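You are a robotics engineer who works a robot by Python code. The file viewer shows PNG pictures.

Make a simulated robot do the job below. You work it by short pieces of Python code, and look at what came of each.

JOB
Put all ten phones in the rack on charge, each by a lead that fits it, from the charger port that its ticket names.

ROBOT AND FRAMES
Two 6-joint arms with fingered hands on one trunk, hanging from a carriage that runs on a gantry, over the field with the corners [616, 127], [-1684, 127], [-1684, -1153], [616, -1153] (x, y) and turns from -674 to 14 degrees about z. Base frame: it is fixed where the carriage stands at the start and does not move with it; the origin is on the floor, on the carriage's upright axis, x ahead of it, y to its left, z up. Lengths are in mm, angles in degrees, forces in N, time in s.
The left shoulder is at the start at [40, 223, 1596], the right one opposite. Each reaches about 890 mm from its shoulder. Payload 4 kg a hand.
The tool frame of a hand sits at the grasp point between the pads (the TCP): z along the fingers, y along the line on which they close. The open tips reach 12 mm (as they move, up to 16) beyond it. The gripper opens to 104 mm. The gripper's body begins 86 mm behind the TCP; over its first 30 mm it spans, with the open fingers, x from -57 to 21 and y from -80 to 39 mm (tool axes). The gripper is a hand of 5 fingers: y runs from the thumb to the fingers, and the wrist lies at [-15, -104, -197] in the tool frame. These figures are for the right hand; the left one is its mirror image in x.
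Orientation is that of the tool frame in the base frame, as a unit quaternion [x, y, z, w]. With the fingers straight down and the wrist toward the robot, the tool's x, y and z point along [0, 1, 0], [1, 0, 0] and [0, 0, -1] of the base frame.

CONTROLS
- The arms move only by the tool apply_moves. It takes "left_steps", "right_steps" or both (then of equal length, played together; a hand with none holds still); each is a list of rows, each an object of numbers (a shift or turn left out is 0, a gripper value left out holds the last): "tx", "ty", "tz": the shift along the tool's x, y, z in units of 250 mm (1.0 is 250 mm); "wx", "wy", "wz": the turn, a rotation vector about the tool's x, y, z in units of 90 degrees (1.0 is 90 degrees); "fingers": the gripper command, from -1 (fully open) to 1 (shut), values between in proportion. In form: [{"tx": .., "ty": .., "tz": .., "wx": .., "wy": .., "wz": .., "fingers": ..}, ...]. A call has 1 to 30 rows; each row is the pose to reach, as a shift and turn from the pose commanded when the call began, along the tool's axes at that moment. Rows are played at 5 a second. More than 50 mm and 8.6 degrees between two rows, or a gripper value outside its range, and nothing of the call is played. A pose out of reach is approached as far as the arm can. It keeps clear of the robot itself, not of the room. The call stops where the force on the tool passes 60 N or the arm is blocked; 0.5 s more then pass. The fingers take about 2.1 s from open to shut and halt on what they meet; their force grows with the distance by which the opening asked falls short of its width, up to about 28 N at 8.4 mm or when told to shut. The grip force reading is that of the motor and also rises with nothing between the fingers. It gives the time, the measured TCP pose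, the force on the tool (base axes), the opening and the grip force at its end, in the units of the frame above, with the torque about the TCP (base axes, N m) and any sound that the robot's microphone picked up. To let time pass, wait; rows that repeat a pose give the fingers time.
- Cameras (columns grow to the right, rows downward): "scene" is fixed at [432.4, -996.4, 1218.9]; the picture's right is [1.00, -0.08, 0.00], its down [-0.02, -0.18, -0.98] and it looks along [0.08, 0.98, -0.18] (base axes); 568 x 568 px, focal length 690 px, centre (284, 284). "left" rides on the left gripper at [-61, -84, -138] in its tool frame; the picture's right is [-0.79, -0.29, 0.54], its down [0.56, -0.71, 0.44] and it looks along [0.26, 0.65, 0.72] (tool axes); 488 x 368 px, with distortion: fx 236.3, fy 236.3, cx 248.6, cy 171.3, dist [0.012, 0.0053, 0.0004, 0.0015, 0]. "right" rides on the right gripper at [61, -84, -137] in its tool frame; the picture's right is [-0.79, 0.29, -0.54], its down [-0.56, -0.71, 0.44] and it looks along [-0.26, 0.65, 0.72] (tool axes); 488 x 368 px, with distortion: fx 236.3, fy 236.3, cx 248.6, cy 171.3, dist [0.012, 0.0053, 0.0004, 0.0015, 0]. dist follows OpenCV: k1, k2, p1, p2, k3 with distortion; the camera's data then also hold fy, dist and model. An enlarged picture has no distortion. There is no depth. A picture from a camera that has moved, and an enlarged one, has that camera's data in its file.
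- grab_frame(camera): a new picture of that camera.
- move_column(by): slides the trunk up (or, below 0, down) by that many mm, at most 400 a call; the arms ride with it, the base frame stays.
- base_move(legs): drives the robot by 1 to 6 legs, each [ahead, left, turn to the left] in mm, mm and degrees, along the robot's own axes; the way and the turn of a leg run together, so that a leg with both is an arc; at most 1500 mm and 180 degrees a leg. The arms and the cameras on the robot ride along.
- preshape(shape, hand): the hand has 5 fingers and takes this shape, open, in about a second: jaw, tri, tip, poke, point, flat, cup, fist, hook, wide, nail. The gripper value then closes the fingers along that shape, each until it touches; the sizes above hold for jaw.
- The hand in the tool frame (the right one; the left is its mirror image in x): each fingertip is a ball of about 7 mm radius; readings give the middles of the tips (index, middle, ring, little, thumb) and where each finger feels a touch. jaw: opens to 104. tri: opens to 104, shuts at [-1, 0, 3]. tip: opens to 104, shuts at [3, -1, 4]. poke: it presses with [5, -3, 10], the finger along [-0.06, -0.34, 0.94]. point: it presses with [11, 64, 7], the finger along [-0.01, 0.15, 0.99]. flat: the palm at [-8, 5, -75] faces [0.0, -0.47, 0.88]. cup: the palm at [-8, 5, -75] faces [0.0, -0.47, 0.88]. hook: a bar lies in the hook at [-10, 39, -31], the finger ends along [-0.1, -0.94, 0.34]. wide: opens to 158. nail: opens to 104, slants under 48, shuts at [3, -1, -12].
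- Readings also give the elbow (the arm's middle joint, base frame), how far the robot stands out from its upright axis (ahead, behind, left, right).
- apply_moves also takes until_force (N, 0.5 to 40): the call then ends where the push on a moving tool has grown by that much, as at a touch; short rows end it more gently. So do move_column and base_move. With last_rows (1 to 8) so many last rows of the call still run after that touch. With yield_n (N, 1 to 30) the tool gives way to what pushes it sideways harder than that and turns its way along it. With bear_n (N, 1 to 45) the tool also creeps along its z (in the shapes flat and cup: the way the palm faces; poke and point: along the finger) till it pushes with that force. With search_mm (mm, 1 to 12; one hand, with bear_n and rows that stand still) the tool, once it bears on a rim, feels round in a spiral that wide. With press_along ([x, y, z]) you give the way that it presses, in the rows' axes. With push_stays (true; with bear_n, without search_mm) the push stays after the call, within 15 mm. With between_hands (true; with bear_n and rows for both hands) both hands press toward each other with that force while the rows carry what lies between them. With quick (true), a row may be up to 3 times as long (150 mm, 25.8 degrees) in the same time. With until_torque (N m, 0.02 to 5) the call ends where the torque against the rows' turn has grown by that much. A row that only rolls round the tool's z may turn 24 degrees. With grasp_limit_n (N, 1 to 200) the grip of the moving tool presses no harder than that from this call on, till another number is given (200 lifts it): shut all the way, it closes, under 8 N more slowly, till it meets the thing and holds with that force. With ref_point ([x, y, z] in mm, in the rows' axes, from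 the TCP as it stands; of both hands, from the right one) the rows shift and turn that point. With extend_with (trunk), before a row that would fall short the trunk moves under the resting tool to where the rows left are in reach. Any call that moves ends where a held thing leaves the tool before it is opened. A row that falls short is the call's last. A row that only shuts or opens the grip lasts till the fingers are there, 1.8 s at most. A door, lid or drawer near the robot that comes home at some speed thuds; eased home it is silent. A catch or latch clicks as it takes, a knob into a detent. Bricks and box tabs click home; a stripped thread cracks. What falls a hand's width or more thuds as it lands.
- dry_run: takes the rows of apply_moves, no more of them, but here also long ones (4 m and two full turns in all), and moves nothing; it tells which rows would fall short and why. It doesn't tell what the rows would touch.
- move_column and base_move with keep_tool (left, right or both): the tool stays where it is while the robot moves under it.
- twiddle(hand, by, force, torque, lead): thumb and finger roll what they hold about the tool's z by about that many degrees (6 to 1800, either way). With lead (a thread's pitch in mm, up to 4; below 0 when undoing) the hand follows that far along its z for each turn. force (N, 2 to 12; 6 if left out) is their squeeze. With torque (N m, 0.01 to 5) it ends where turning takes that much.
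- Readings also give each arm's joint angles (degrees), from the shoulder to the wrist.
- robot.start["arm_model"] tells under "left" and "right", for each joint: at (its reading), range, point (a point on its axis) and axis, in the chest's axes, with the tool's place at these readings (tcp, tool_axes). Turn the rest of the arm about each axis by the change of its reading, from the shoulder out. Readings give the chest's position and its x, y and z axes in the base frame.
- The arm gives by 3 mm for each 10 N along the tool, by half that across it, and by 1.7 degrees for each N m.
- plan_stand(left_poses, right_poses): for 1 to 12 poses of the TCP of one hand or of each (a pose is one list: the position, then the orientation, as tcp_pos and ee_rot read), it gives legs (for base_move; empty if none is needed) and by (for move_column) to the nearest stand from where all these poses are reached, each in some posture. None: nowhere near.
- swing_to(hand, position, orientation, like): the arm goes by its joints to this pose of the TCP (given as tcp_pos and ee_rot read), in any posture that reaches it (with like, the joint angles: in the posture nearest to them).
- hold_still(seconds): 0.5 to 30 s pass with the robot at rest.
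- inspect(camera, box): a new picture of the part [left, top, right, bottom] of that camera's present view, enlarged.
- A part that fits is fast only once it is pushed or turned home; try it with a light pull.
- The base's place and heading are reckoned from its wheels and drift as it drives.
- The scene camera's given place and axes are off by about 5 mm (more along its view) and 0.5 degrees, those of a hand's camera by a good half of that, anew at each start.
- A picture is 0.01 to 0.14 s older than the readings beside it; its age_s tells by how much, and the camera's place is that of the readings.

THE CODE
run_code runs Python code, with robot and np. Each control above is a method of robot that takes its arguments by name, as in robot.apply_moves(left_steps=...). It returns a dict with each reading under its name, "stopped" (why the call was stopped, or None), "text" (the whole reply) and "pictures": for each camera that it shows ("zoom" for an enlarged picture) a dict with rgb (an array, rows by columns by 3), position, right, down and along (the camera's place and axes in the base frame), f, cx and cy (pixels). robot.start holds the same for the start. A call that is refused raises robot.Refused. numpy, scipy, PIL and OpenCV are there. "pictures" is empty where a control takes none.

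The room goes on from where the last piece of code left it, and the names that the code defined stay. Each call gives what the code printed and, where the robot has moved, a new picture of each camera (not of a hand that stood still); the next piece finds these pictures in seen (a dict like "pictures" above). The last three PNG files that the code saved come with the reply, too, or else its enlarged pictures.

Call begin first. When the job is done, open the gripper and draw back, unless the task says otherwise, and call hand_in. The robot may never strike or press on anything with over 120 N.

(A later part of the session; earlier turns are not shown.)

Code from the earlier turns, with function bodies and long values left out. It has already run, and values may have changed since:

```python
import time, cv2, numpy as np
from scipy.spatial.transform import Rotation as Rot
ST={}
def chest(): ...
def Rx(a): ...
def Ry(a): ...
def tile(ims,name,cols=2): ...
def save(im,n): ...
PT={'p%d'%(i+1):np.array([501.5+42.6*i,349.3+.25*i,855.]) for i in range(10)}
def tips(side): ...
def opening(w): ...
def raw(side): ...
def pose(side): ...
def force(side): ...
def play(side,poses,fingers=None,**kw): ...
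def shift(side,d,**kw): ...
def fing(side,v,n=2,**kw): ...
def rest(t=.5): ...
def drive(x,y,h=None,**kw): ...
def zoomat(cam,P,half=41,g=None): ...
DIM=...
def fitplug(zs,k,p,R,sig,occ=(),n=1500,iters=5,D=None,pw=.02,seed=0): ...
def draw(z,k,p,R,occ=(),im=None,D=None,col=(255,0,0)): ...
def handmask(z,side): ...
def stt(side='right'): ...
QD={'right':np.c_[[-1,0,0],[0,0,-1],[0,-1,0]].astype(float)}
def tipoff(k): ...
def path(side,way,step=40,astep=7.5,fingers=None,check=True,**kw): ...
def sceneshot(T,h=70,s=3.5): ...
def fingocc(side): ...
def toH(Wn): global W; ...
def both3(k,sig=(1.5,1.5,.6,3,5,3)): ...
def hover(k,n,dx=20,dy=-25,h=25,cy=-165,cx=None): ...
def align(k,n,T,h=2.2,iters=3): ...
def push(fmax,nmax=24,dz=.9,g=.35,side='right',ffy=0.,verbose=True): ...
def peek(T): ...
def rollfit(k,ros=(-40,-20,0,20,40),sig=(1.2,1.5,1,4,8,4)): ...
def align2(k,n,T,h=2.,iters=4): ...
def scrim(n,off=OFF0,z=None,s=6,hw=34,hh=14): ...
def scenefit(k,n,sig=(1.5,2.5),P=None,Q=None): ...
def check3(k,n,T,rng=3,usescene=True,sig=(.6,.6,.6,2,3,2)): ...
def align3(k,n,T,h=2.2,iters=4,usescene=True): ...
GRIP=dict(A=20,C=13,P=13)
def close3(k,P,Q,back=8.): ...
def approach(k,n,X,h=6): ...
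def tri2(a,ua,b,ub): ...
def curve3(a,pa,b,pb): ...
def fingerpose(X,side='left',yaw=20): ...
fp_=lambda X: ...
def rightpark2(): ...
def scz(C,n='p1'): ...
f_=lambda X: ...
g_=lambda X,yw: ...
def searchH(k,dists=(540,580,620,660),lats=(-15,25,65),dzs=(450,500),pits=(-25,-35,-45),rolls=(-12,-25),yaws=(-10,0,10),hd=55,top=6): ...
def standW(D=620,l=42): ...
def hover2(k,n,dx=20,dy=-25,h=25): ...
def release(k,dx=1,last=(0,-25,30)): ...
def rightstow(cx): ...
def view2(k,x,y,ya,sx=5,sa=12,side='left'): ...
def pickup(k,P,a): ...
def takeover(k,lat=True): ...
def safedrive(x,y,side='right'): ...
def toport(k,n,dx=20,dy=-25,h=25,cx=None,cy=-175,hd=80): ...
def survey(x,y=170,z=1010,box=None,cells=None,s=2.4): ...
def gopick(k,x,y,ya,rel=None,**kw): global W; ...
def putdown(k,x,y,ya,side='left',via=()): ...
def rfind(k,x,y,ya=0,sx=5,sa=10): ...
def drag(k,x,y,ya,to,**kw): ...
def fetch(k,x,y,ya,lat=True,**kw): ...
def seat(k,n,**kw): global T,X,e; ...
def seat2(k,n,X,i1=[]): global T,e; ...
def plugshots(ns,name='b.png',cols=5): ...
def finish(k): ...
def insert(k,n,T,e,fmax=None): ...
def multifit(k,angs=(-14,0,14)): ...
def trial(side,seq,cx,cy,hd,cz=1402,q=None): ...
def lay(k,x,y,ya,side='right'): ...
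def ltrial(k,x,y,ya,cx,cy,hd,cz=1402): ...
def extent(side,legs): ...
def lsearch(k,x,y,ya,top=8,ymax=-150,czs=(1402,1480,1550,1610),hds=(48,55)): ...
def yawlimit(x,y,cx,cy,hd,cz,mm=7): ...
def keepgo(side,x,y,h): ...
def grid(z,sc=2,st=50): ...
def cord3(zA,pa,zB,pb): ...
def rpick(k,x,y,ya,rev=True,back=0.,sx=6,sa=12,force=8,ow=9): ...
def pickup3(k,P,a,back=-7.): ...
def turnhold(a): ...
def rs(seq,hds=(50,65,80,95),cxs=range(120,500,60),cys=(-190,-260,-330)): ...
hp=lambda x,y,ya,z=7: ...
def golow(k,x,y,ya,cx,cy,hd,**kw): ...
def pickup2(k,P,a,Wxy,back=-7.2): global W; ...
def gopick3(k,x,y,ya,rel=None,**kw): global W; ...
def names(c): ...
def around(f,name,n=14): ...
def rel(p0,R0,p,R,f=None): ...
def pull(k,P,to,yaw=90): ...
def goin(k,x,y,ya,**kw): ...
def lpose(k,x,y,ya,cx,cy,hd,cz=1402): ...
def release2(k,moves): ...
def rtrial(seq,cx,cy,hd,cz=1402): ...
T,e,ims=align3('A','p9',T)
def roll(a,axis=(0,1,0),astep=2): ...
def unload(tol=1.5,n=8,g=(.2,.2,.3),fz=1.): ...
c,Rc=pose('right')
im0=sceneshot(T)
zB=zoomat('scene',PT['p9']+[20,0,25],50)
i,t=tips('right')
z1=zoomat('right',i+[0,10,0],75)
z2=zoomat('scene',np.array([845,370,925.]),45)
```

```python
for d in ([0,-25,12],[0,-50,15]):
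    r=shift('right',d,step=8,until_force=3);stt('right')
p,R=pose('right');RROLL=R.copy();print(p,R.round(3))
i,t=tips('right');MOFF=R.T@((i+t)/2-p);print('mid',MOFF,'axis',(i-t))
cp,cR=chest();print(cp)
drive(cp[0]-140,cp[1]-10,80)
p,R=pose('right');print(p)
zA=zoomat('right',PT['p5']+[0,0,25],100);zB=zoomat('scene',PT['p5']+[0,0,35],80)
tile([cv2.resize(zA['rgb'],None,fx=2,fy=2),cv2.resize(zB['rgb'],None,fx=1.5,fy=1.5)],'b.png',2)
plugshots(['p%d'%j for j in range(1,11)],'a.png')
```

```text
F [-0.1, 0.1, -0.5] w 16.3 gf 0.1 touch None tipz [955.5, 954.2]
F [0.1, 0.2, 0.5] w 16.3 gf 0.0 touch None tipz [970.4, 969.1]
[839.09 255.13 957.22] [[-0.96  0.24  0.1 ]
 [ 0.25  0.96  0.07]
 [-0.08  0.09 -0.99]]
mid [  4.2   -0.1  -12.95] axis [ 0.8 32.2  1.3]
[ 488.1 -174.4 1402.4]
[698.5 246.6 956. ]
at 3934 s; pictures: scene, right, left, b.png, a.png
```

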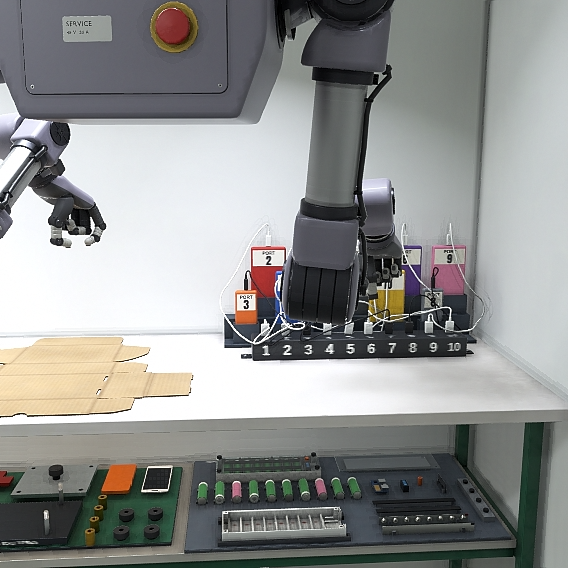

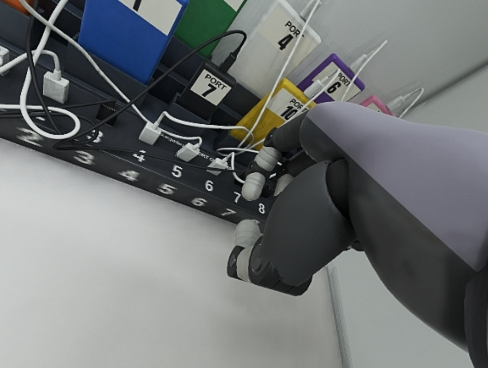

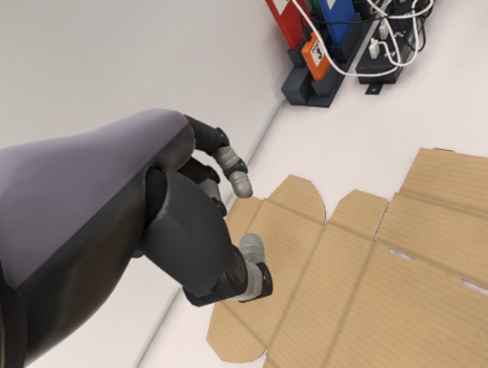

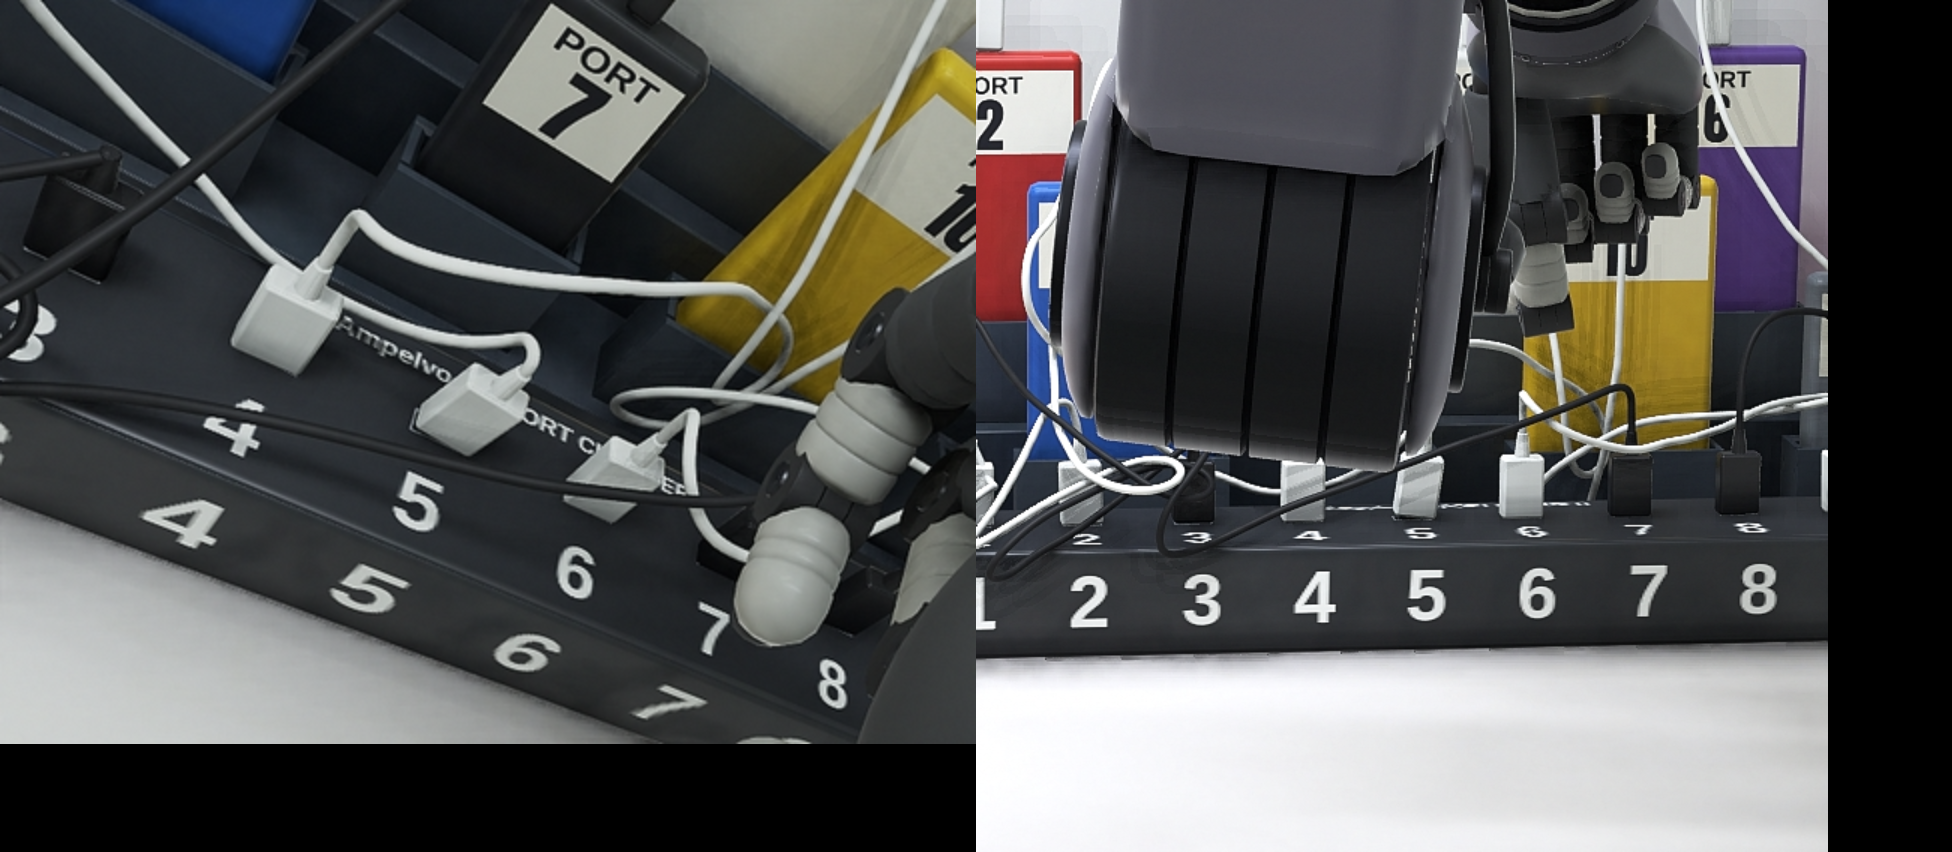

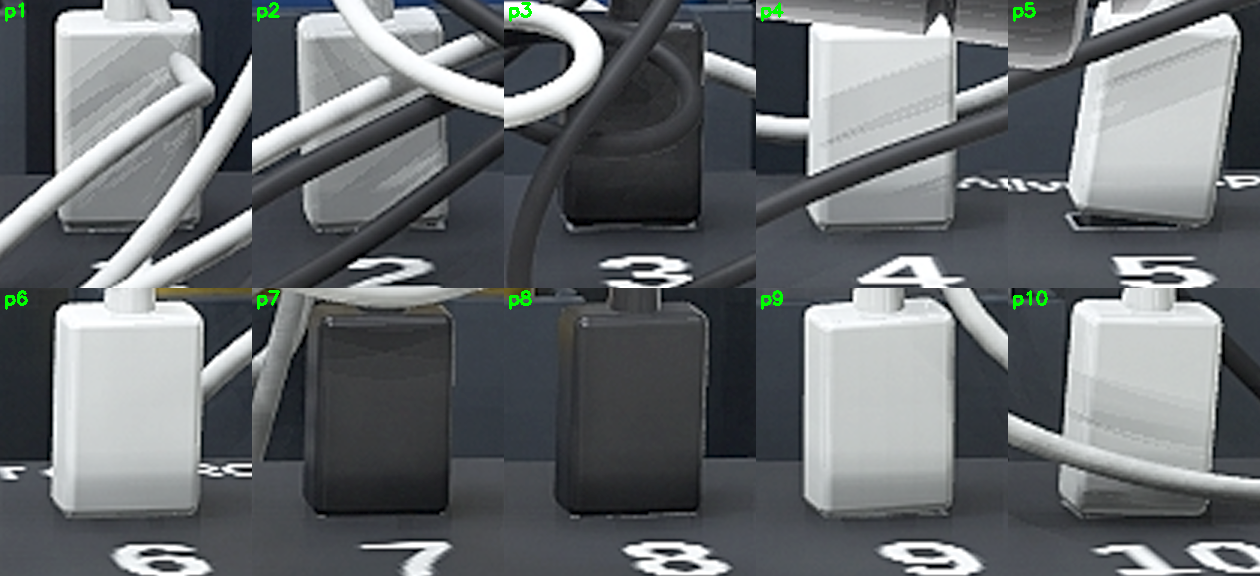

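```python
def midpose(M,R=None):
    R=RROLL if R is None else R
    return (np.array(M,float)-R@MOFF,R)
cp,cR=chest();drive(322,-178,80)
r=path('right',[midpose((672,290,960)),midpose((672,326,945))],step=12,until_force=3);print(r['stopped'])
r=path('right',[midpose((672,329,918))],step=4,until_force=2.5);print(r['stopped']);stt('right')
r=path('right',[midpose((672,351,917))],step=4,until_force=2.5);print(r['stopped']);rest();stt('right')
zA=zoomat('right',PT['p5']+[0,0,35],75);zB=zoomat('scene',PT['p5']+[10,0,35],50)
tile([cv2.resize(zA['rgb'],None,fx=2,fy=2),cv2.resize(zB['rgb'],None,fx=1.3,fy=1.3)],'b.png',2)
```

```text
None
None
F [-0.1, -0.3, 1.3] w 16.3 gf 0.1 touch None tipz [918.5, 917.3]
None
F [-0.1, 0.8, -0.2] w 16.3 gf 0.1 touch None tipz [917.8, 916.5]
at 3943 s; pictures: scene, right, left, b.png
```

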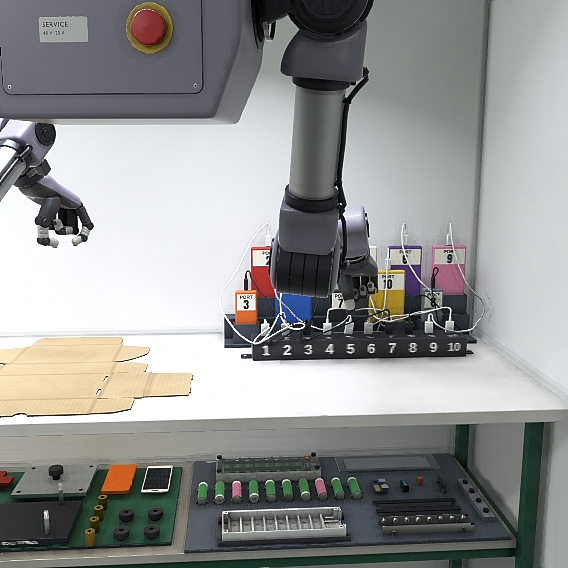

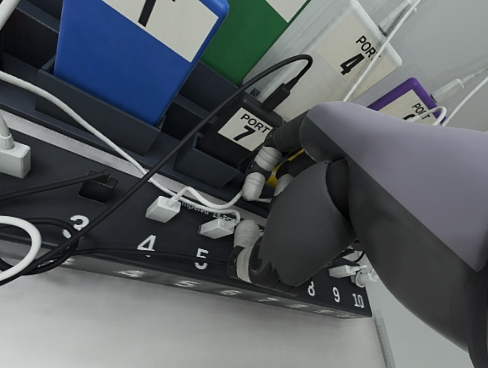

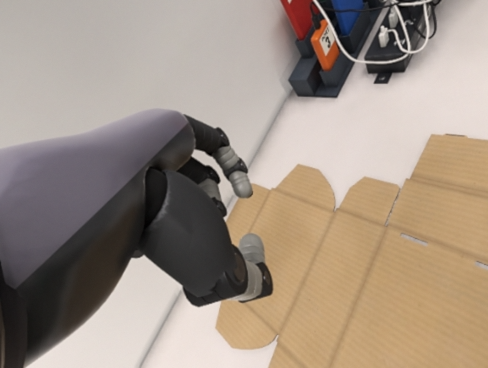

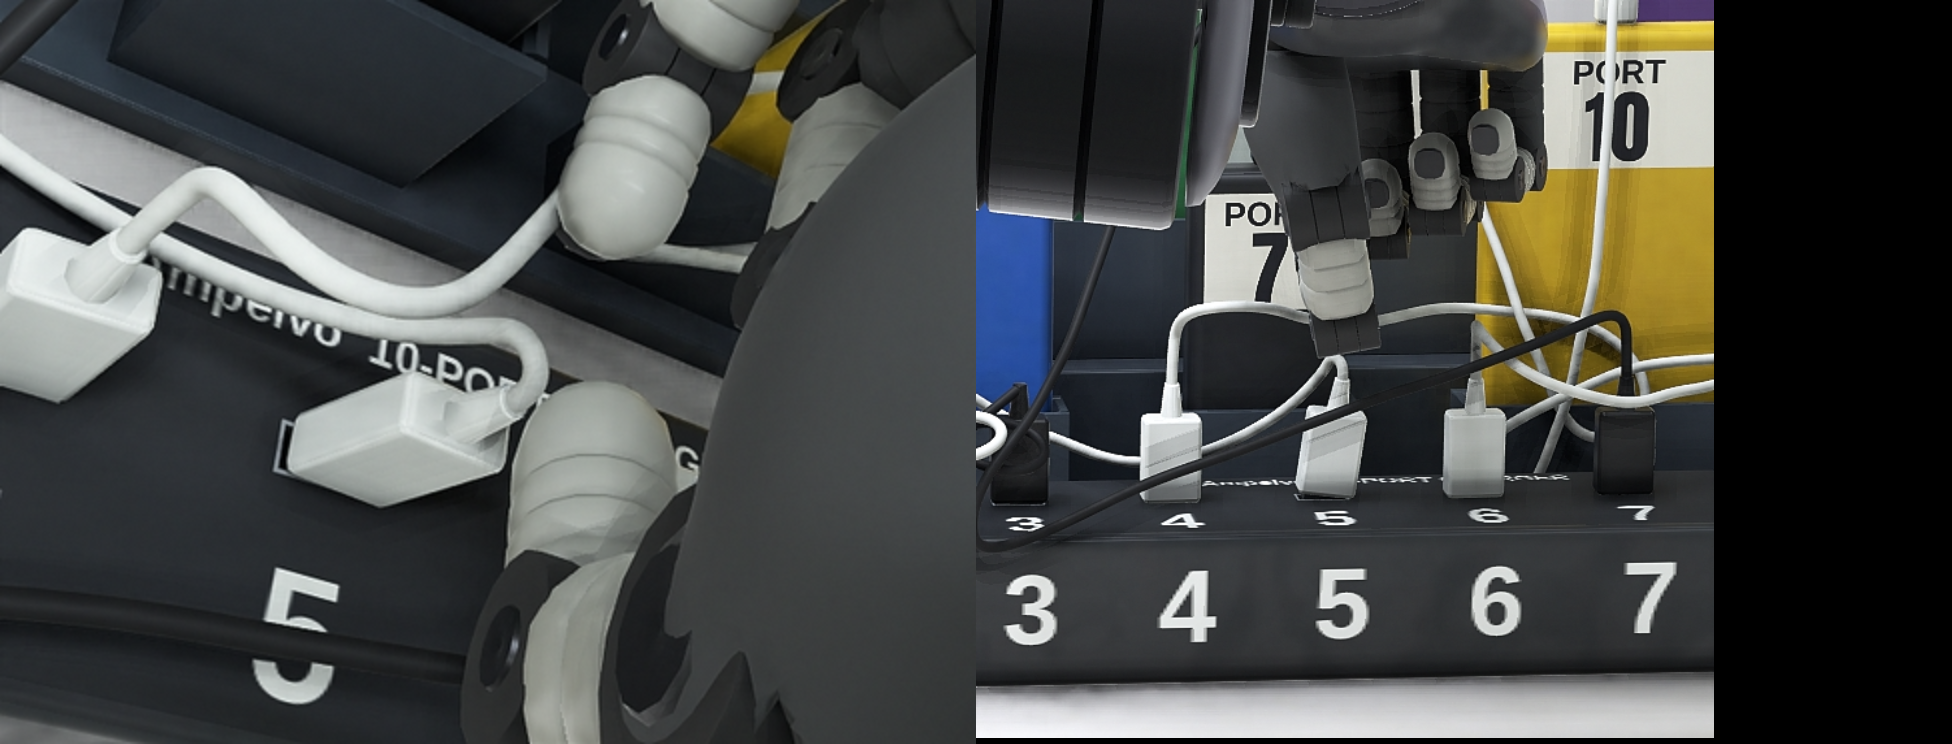

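```python
print(DIM['A'],tipoff('A'))
z=zoomat('right',PT['p5']+[0,0,14],36);handmask(z,'right');occ=fingocc('right')
P0=PT['p5']+[1.5,0,DIM['A']['l']/2+1.3] if 'l' in DIM['A'] else PT['p5']+[1.5,0,12.3];Q0=Ry(7)@QD['right']
P1,Q1,s,d=fitplug([z],'A',P0,Q0,(1.2,1.2,1.,2,2,3),occ,n=2500,pw=.02)
print(P1-PT['p5'],np.degrees(Rot.from_matrix(Q1@QD['right'].T).as_rotvec()).round(1),s)
im=draw(z,'A',P1,Q1,occ)
r=path('right',[midpose((674,351.5,905)),midpose((674,351.5,894))],step=2,until_force=2);print(r['stopped']);rest();stt('right')
zA=zoomat('right',PT['p5']+[0,0,28],50);zB=zoomat('scene',PT['p5']+[10,0,30],45)
tile([im,zA['rgb'],zB['rgb']],'b.png',3)
```

```text
{'w': 16, 'l': 23.4, 't': 8.1, 'bw': 12, 'bt': 4.5, 'bl': 9, 'ch': 0.95, 'cl': 2.0} [ 0.  20.7  0. ]
[ 2.66 -0.27 12.91] [3.9 5.9 1.1] 0.6090871843864238
None
F [0.7, 0.1, 0.7] w 16.3 gf 0.0 touch None tipz [894.6, 893.3]
at 3947 s; pictures: scene, right, b.png
```

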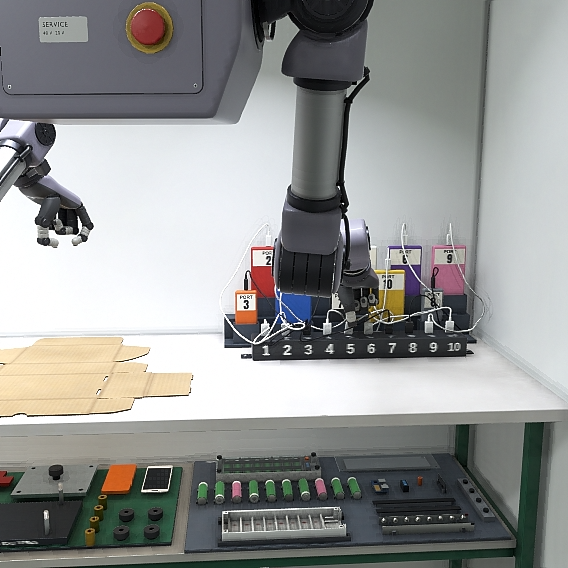

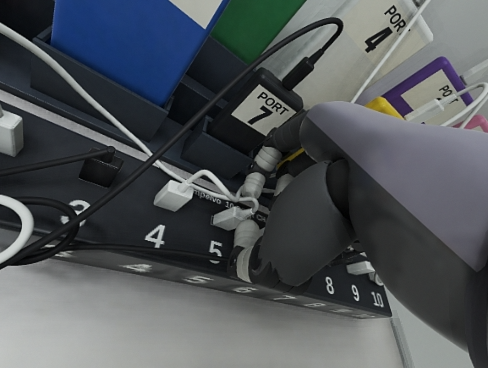

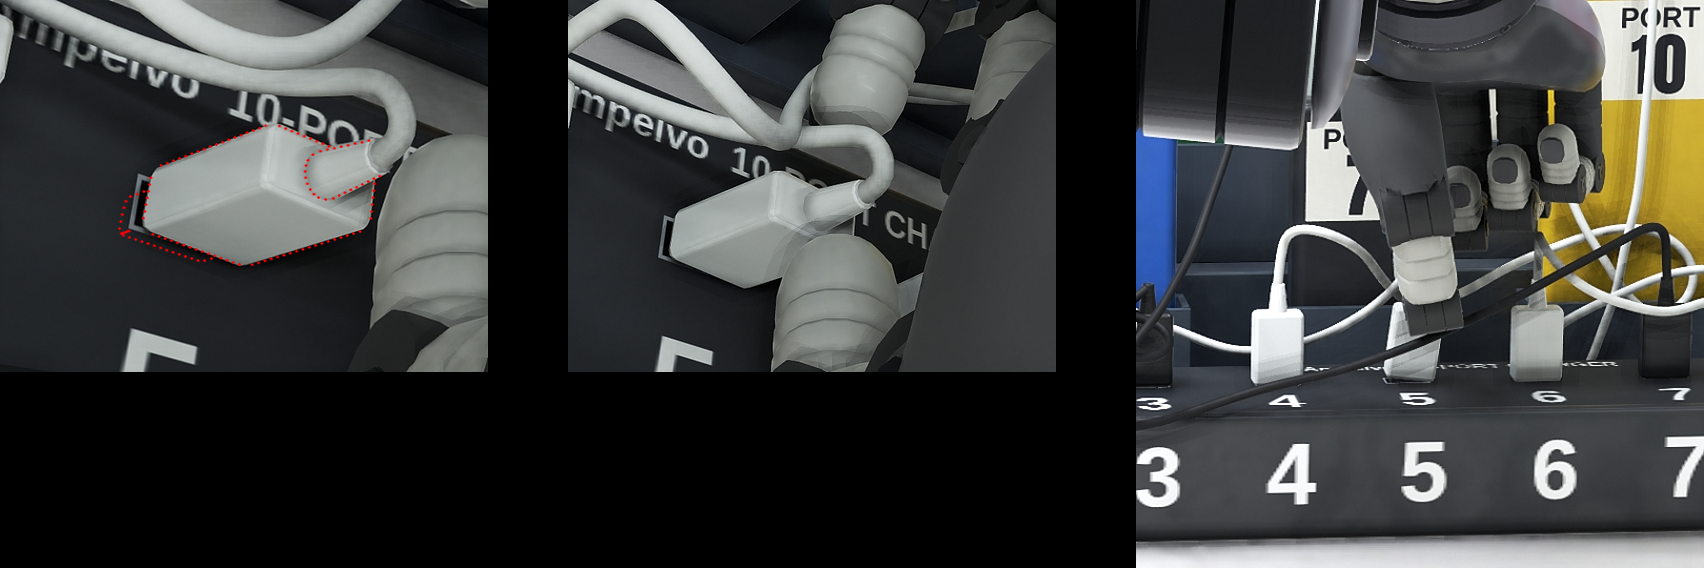

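```python
r=path('right',[midpose((674,351.,886)),midpose((673.3,350.6,880))],step=1.5,until_force=2.5);print(r['stopped']);rest();stt('right')
zA=zoomat('right',PT['p5']+[0,0,20],45);zB=zoomat('scene',PT['p5']+[10,0,25],40)
tile([cv2.resize(zA['rgb'],None,fx=1.6,fy=1.6),zB['rgb']],'b.png',2)
```

```text
None
F [-0.2, 0.0, 0.7] w 16.3 gf 0.1 touch None tipz [880.7, 879.4]
at 3950 s; pictures: scene, right, b.png
```

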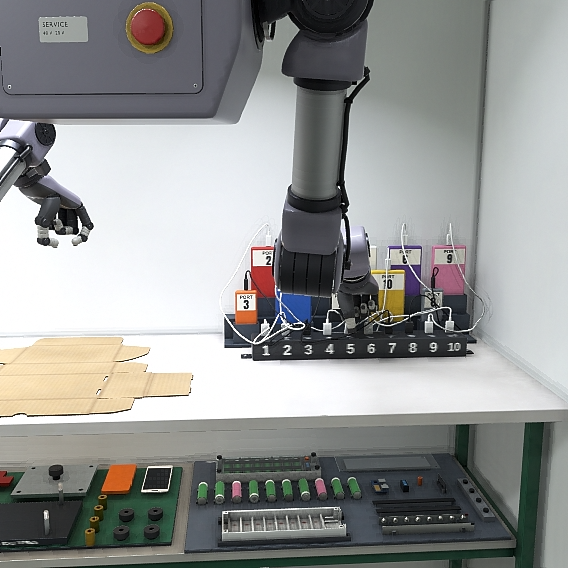

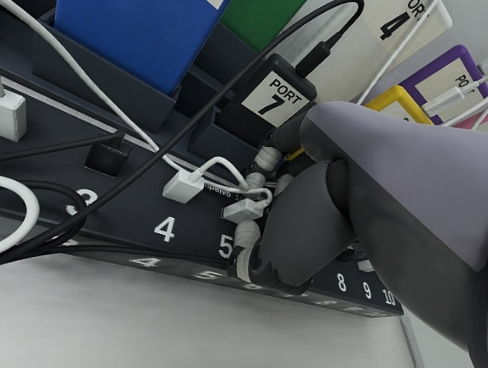

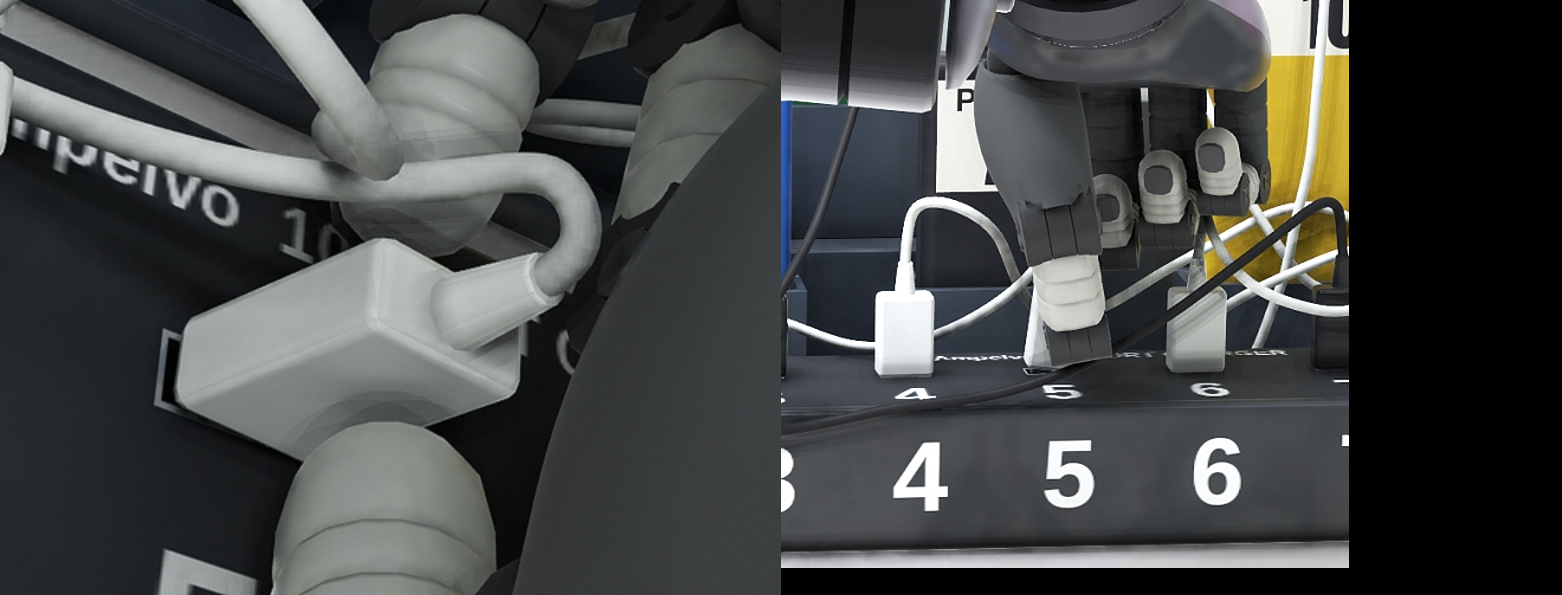

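```python
fing('right',1,n=5,grasp_limit_n=6);stt('right');print(np.round(tips('right'),1).tolist())
fing('right',1,n=4,grasp_limit_n=GRIP['A']);stt('right');print(np.round(tips('right'),1).tolist())
c,Rc=pose('right');piv=PT['p5']+[0,0,-3];rows=[]
for j in range(1,7):
    Rr=Ry(-j)@Rx(-j/3);rows.append((piv+Rr@(c-piv)+[0,0,-.2*j],Rr@Rc))
r=play('right',rows+[rows[-1]]*2);stt('right');print(np.round(tips('right'),1).tolist())
zA=zoomat('right',PT['p5']+[0,0,20],45);zB=zoomat('scene',PT['p5']+[10,0,25],40)
tile([cv2.resize(zA['rgb'],None,fx=1.6,fy=1.6),zB['rgb']],'b.png',2)
```

```text
F [0.2, 2.0, 0.2] w 4.5 gf 3.0 touch i---t tipz [880.2, 879.5]
[[672.5, 358.0, 880.2], [674.9, 339.0, 879.5]]
F [-0.6, 1.5, 1.6] w 2.7 gf 15.4 touch i---t tipz [879.1, 879.8]
[[674.0, 358.0, 879.1], [675.6, 339.8, 879.8]]
F [0.4, 0.3, 1.9] w 2.5 gf 20.0 touch i---t tipz [877.6, 879.6]
[[671.3, 359.5, 877.6], [673.3, 340.9, 879.6]]
at 3954 s; pictures: scene, right, b.png
```

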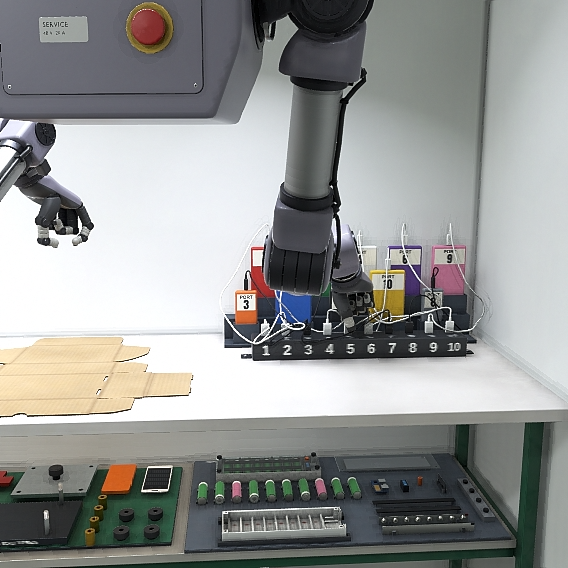

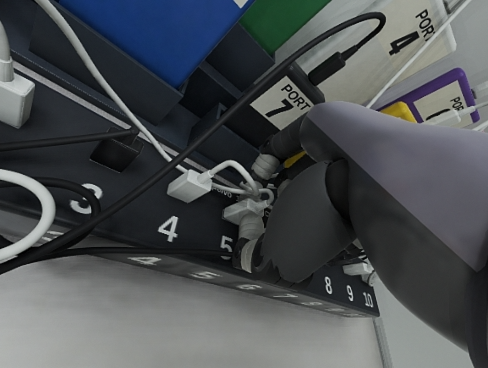

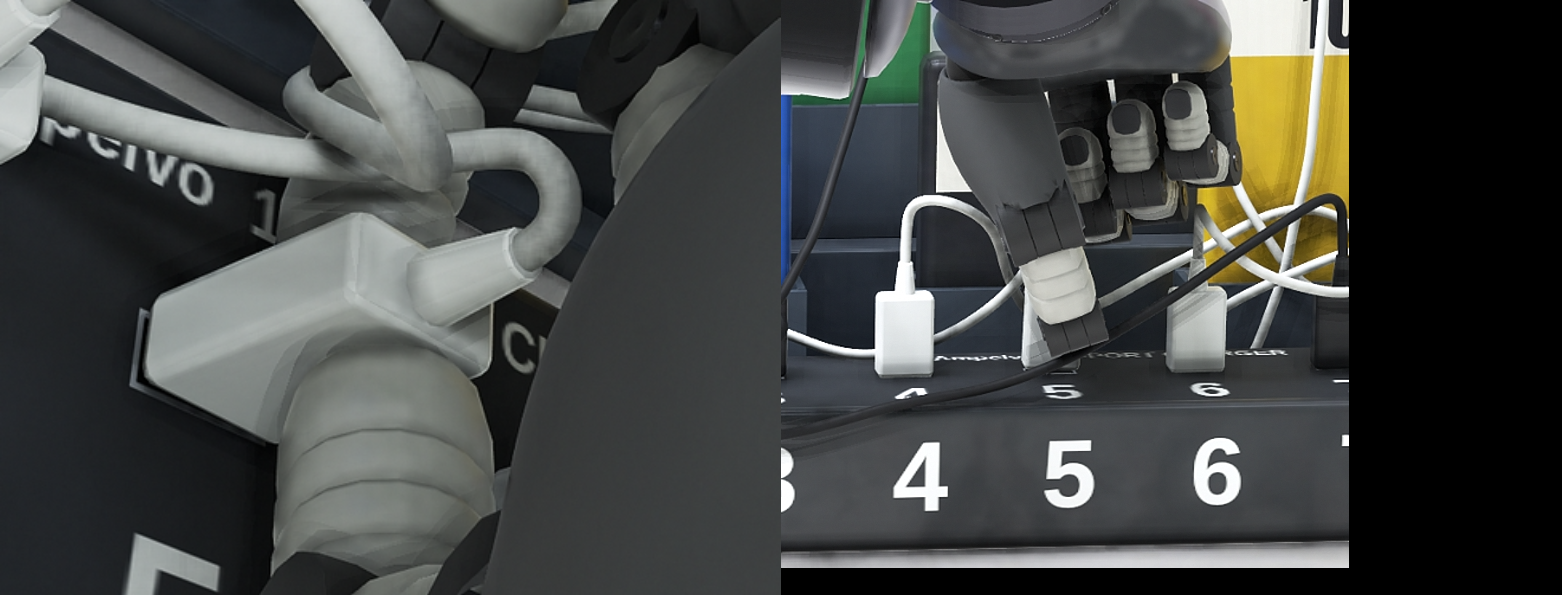

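```python
snap,F=push(17,dz=.9,nmax=18,g=.25);print(snap);stt('right')
zA=zoomat('right',PT['p5']+[0,0,20],45);zB=zoomat('scene',PT['p5']+[10,0,25],40)
tile([cv2.resize(zA['rgb'],None,fx=1.6,fy=1.6),zB['rgb']],'b.png',2)
```

```text
0.9/0.0:(2,-0,3.5) 1.8/0.2:(1,-1,6.2) 2.7/1.0:(0,-0,6.9) 3.6/1.0:(1,-2,8.6) 4.5/1.9:(1,1,7.9) 5.4/2.3:(1,-2,9.2) 6.3/2.3:(2,-2,11.4) 7.2/2.5:(-1,-1,11.0) 8.1/2.4:(-2,-2,12.8) 9.0/2.8:(-2,-2,15.9) 9.9/4.3:(0,-2,15.8) 10.8/4.3:(-1,-3,16.7) 11.7/4.5:(-0,-1,17.0) 12.6/4.2:(1,-1,18.0) | lat [ 0.1 -3.3] gf 19.7
False
F [0.8, -0.9, 18.0] w 4.6 gf 19.7 touch i---t tipz [866.2, 869.2]
at 3964 s; pictures: scene, right, b.png
```

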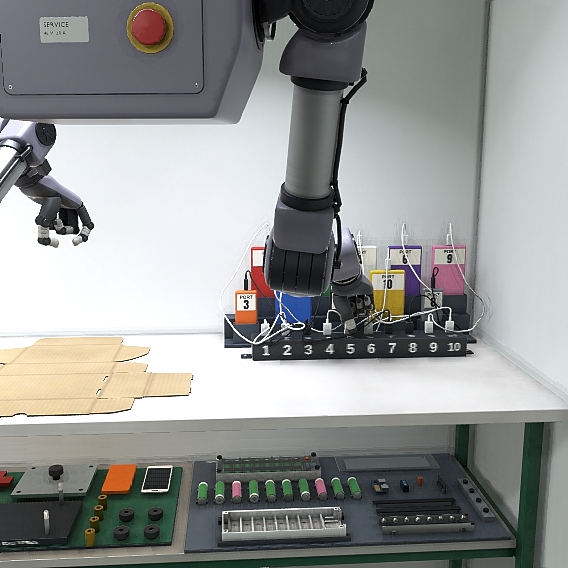

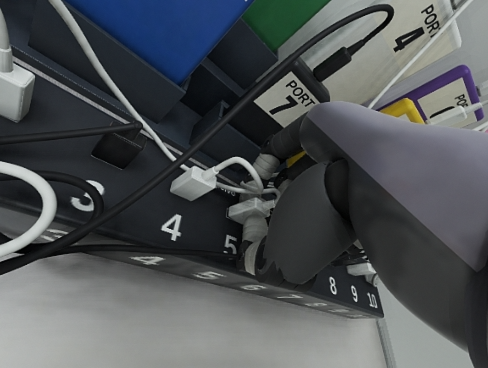

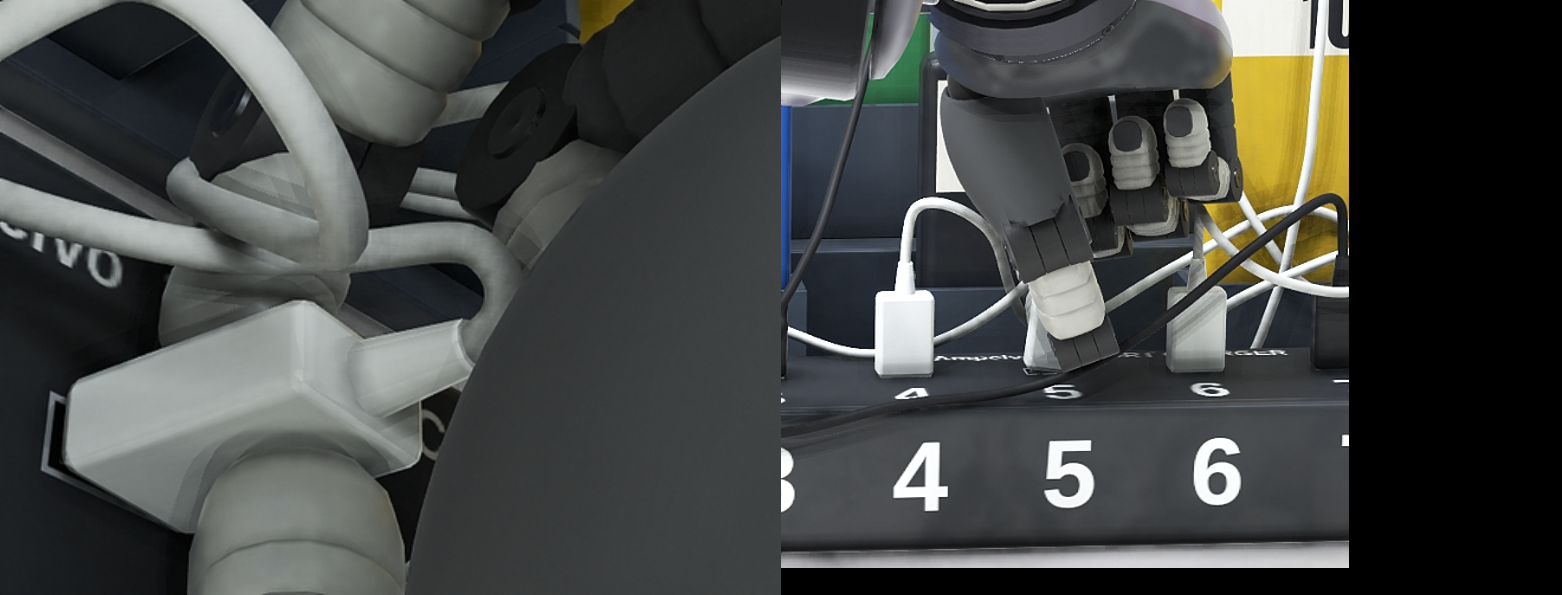

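```python
shift('right',[-1,0,1.8],step=1);rest();stt('right')
for j in range(3):
    r=shift('right',[-1,0,0],step=1);rest();stt('right');print(r.get('heard'))
zA=zoomat('right',PT['p5']+[0,0,20],45);zB=zoomat('scene',PT['p5']+[10,0,25],40)
tile([cv2.resize(zA['rgb'],None,fx=1.6,fy=1.6),zB['rgb']],'b.png',2)
```

```text
F [0.1, 0.3, 14.9] w 4.6 gf 19.9 touch i---t tipz [868.0, 870.6]
F [2.8, 1.8, 12.0] w 4.0 gf 20.4 touch i---t tipz [868.0, 870.2]
None
Traceback (most recent call last):
  File "code411", line 3, in <module>
    r=shift('right',[-1,0,0],step=1);rest();stt('right');print(r.get('heard'))
  File "code61", line 7, in path
    return _path2(side,way,step,astep,fingers,check,**kw)
RuntimeError: fell short 9.2 's z of: [90.0, -100.0]
trunk travel left (down, up): [-576.0, 224.0]
robot x, y, heading: [323.2, -175.0, 79.9]
stands out: [633.0, 94.0, 385.0, 303.0]
chest position: [323.8, -176.9, 1402.8]
chest axes: [[0.1778, 0.9841, 0.0011], [-0.9841, 0.1778, -0.0009], [-0.0011, -0.0009, 1.0]]
stops so far: 5
at 3967 s; pictures: scene
```

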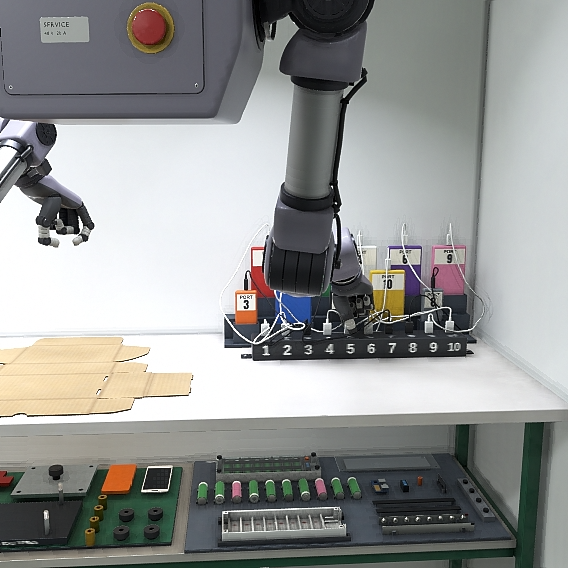

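```python
stt('right');print(pose('right')[0],raw('right')[0])
def look5(name='b.png'):
    zA=zoomat('right',PT['p5']+[0,0,16],45);zB=zoomat('scene',PT['p5']+[10,0,25],40)
    tile([cv2.resize(zA['rgb'],None,fx=1.6,fy=1.6),zB['rgb']],name,2)
look5()
```

```text
F [3.8, 1.5, 13.7] w 4.0 gf 20.3 touch i---t tipz [875.7, 877.2]
[677.8 352.2 864.4] [677.8 352.2 864.4]
at 3967 s; pictures: b.png
```

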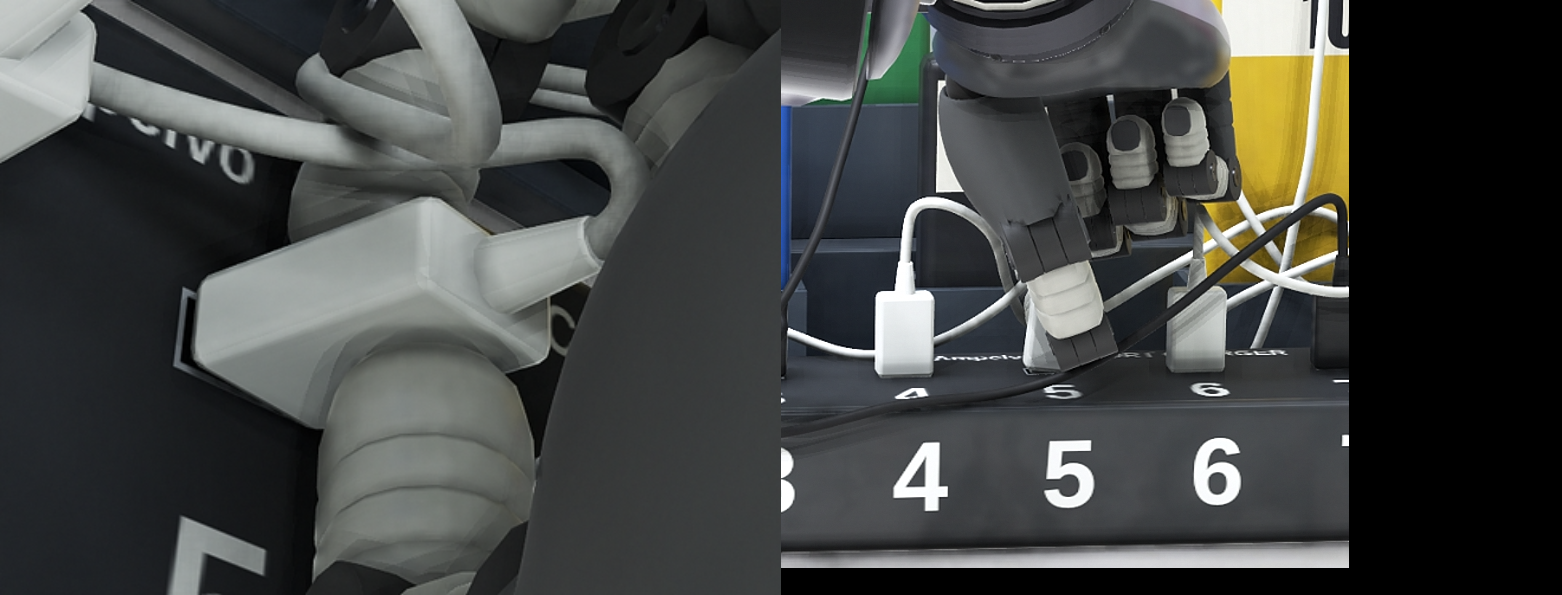

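```python
p,R=raw('right')
print((p+np.array(ST['right_fingertips'])@R.T).round(1))
for x in ST['right_touch']:
    if x is not None: print('touch',(p+R@np.array(x)).round(1))
r=robot.hold_still(seconds=1);print(r['text'][:1500])
z=zoomat('scene',PT['p5']+[3,0,8],16);save(cv2.resize(z['rgb'],None,fx=1.6,fy=1.6),'a.png')
```

```text
[[670.6 360.1 875.7]
 [674.7 344.4 924.1]
 [689.4 338.4 933. ]
 [701.8 330.  940.7]
 [676.1 341.3 877.2]]
touch [674.1 355.4 871.1]
touch [673.6 347.3 871.9]
time_s: 3968.1
left_tcp_pos: [132.8, 285.1, 1051.0]
left_ee_rot: [0.304, 0.953, 0.0, -0.003]
left_contact_force: [0.3, 0.2, -1.2]
left_mean force: [-0.14, -0.22, 0.3]
left_moment: [0.0, 0.02, 0.03]
left_grip_width: 28.5
left_grip_force: 0.1
left_shape: nail
left_fingertips: [[-7.5, 20.7, -12.0], [10.2, -4.0, -47.7], [26.4, -7.2, -56.1], [42.1, -9.9, -62.2], [-0.5, -22.3, -12.2]]
left_joint angles: [-1.0, 16.9, 0.0, 133.9, 28.2, -94.1, -7.6]
left_elbow: [15.2, -56.2, 1075.1]
right_tcp_pos: [677.0, 352.8, 862.9]
right_ee_rot: [0.122, 0.987, 0.036, 0.101]
right_contact_force: [2.5, 1.0, 13.1]
right_mean force: [3.71, 0.8, 13.42]
right_moment: [0.0, 0.06, 0.01]
right_grip_width: 4.0
right_grip_force: 19.9
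right_shape: nail
right_fingertips: [[6.6, 7.0, -12.2], [-10.4, -2.5, -59.3], [-27.5, -4.0, -65.2], [-42.9, -8.5, -70.6], [-3.5, -9.7, -13.4]]
right_touch: [[2.6, 2.8, -7.3], -, -, -, [0.7, -5.2, -8.3]]
right_joint angles: [14.1, -7.0, 0.0, 72.2, -24.3, -45.6, 9.9]
right_elbow: [527.6, -57.0, 1080.6]
trunk travel left (down, up): [-576.0, 224.0]
robot x, y, heading: [323.2, -174.9, 79.9]
stands out: [633.0, 94.0, 385.0, 303.0]
chest position: [323.8, -176.9, 1402.8]
chest axes: [[0.1777, 0.9841, 0.0011], [-0.9841, 0.1777, -0.0009], [-0.0011, -0.0009, 1.0]]
stops so far: 5
at 3968 s; pictures: scene, a.png
```

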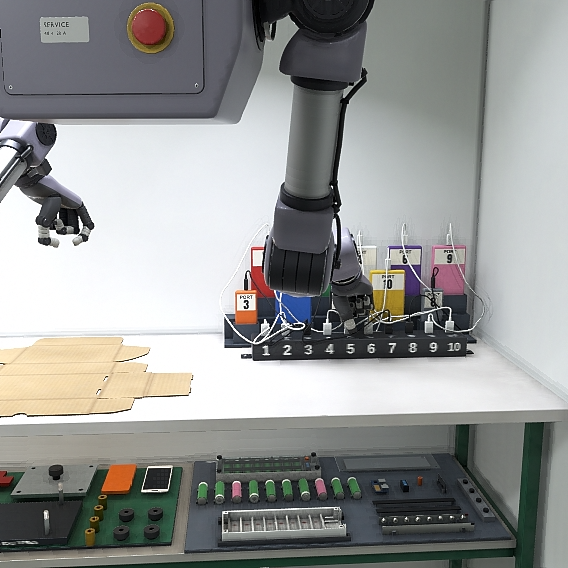

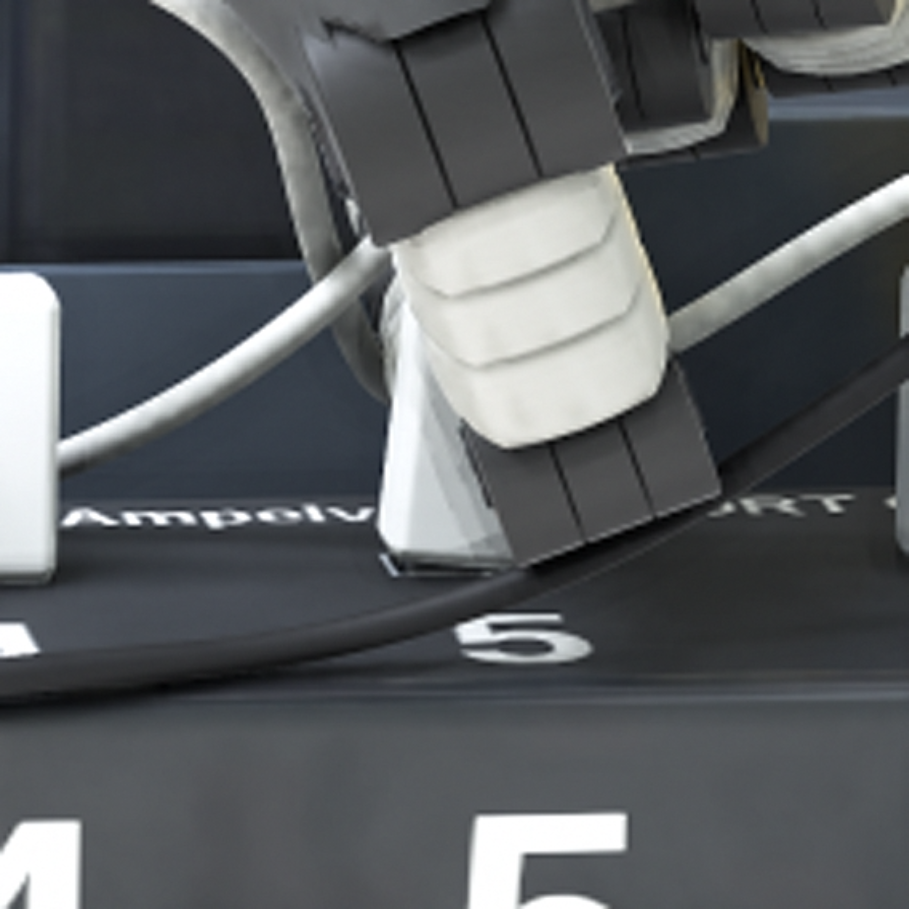

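```python
for j in range(10):
    F=force('right')*1.
    if F[2]<2.2: break
    c,Rc=pose('right');play('right',[(c+[0,np.clip(.2*F[1],-.5,.5),min(1.5,.3*(F[2]-1))],Rc)]*3)
rest();stt('right');print(pose('right')[0],raw('right')[0]);print(np.round(tips('right'),1).tolist())
fing('right',opening(DIM['A']['t']+6),n=4);rest();stt('right');print(np.round(tips('right'),1).tolist())
look5()
```

```text
F [2.9, 1.1, 0.1] w 1.5 gf 20.1 touch i---t tipz [882.7, 886.7]
[677.91 355.5  873.21] [675.3 352.7 865.2]
[[671.4, 362.8, 882.7], [674.3, 345.4, 886.7]]
F [0.5, -0.5, 0.3] w 15.2 gf 0.1 touch None tipz [884.3, 884.0]
[[672.6, 369.5, 884.3], [670.1, 340.5, 884.0]]
at 3977 s; pictures: scene, right, b.png
```

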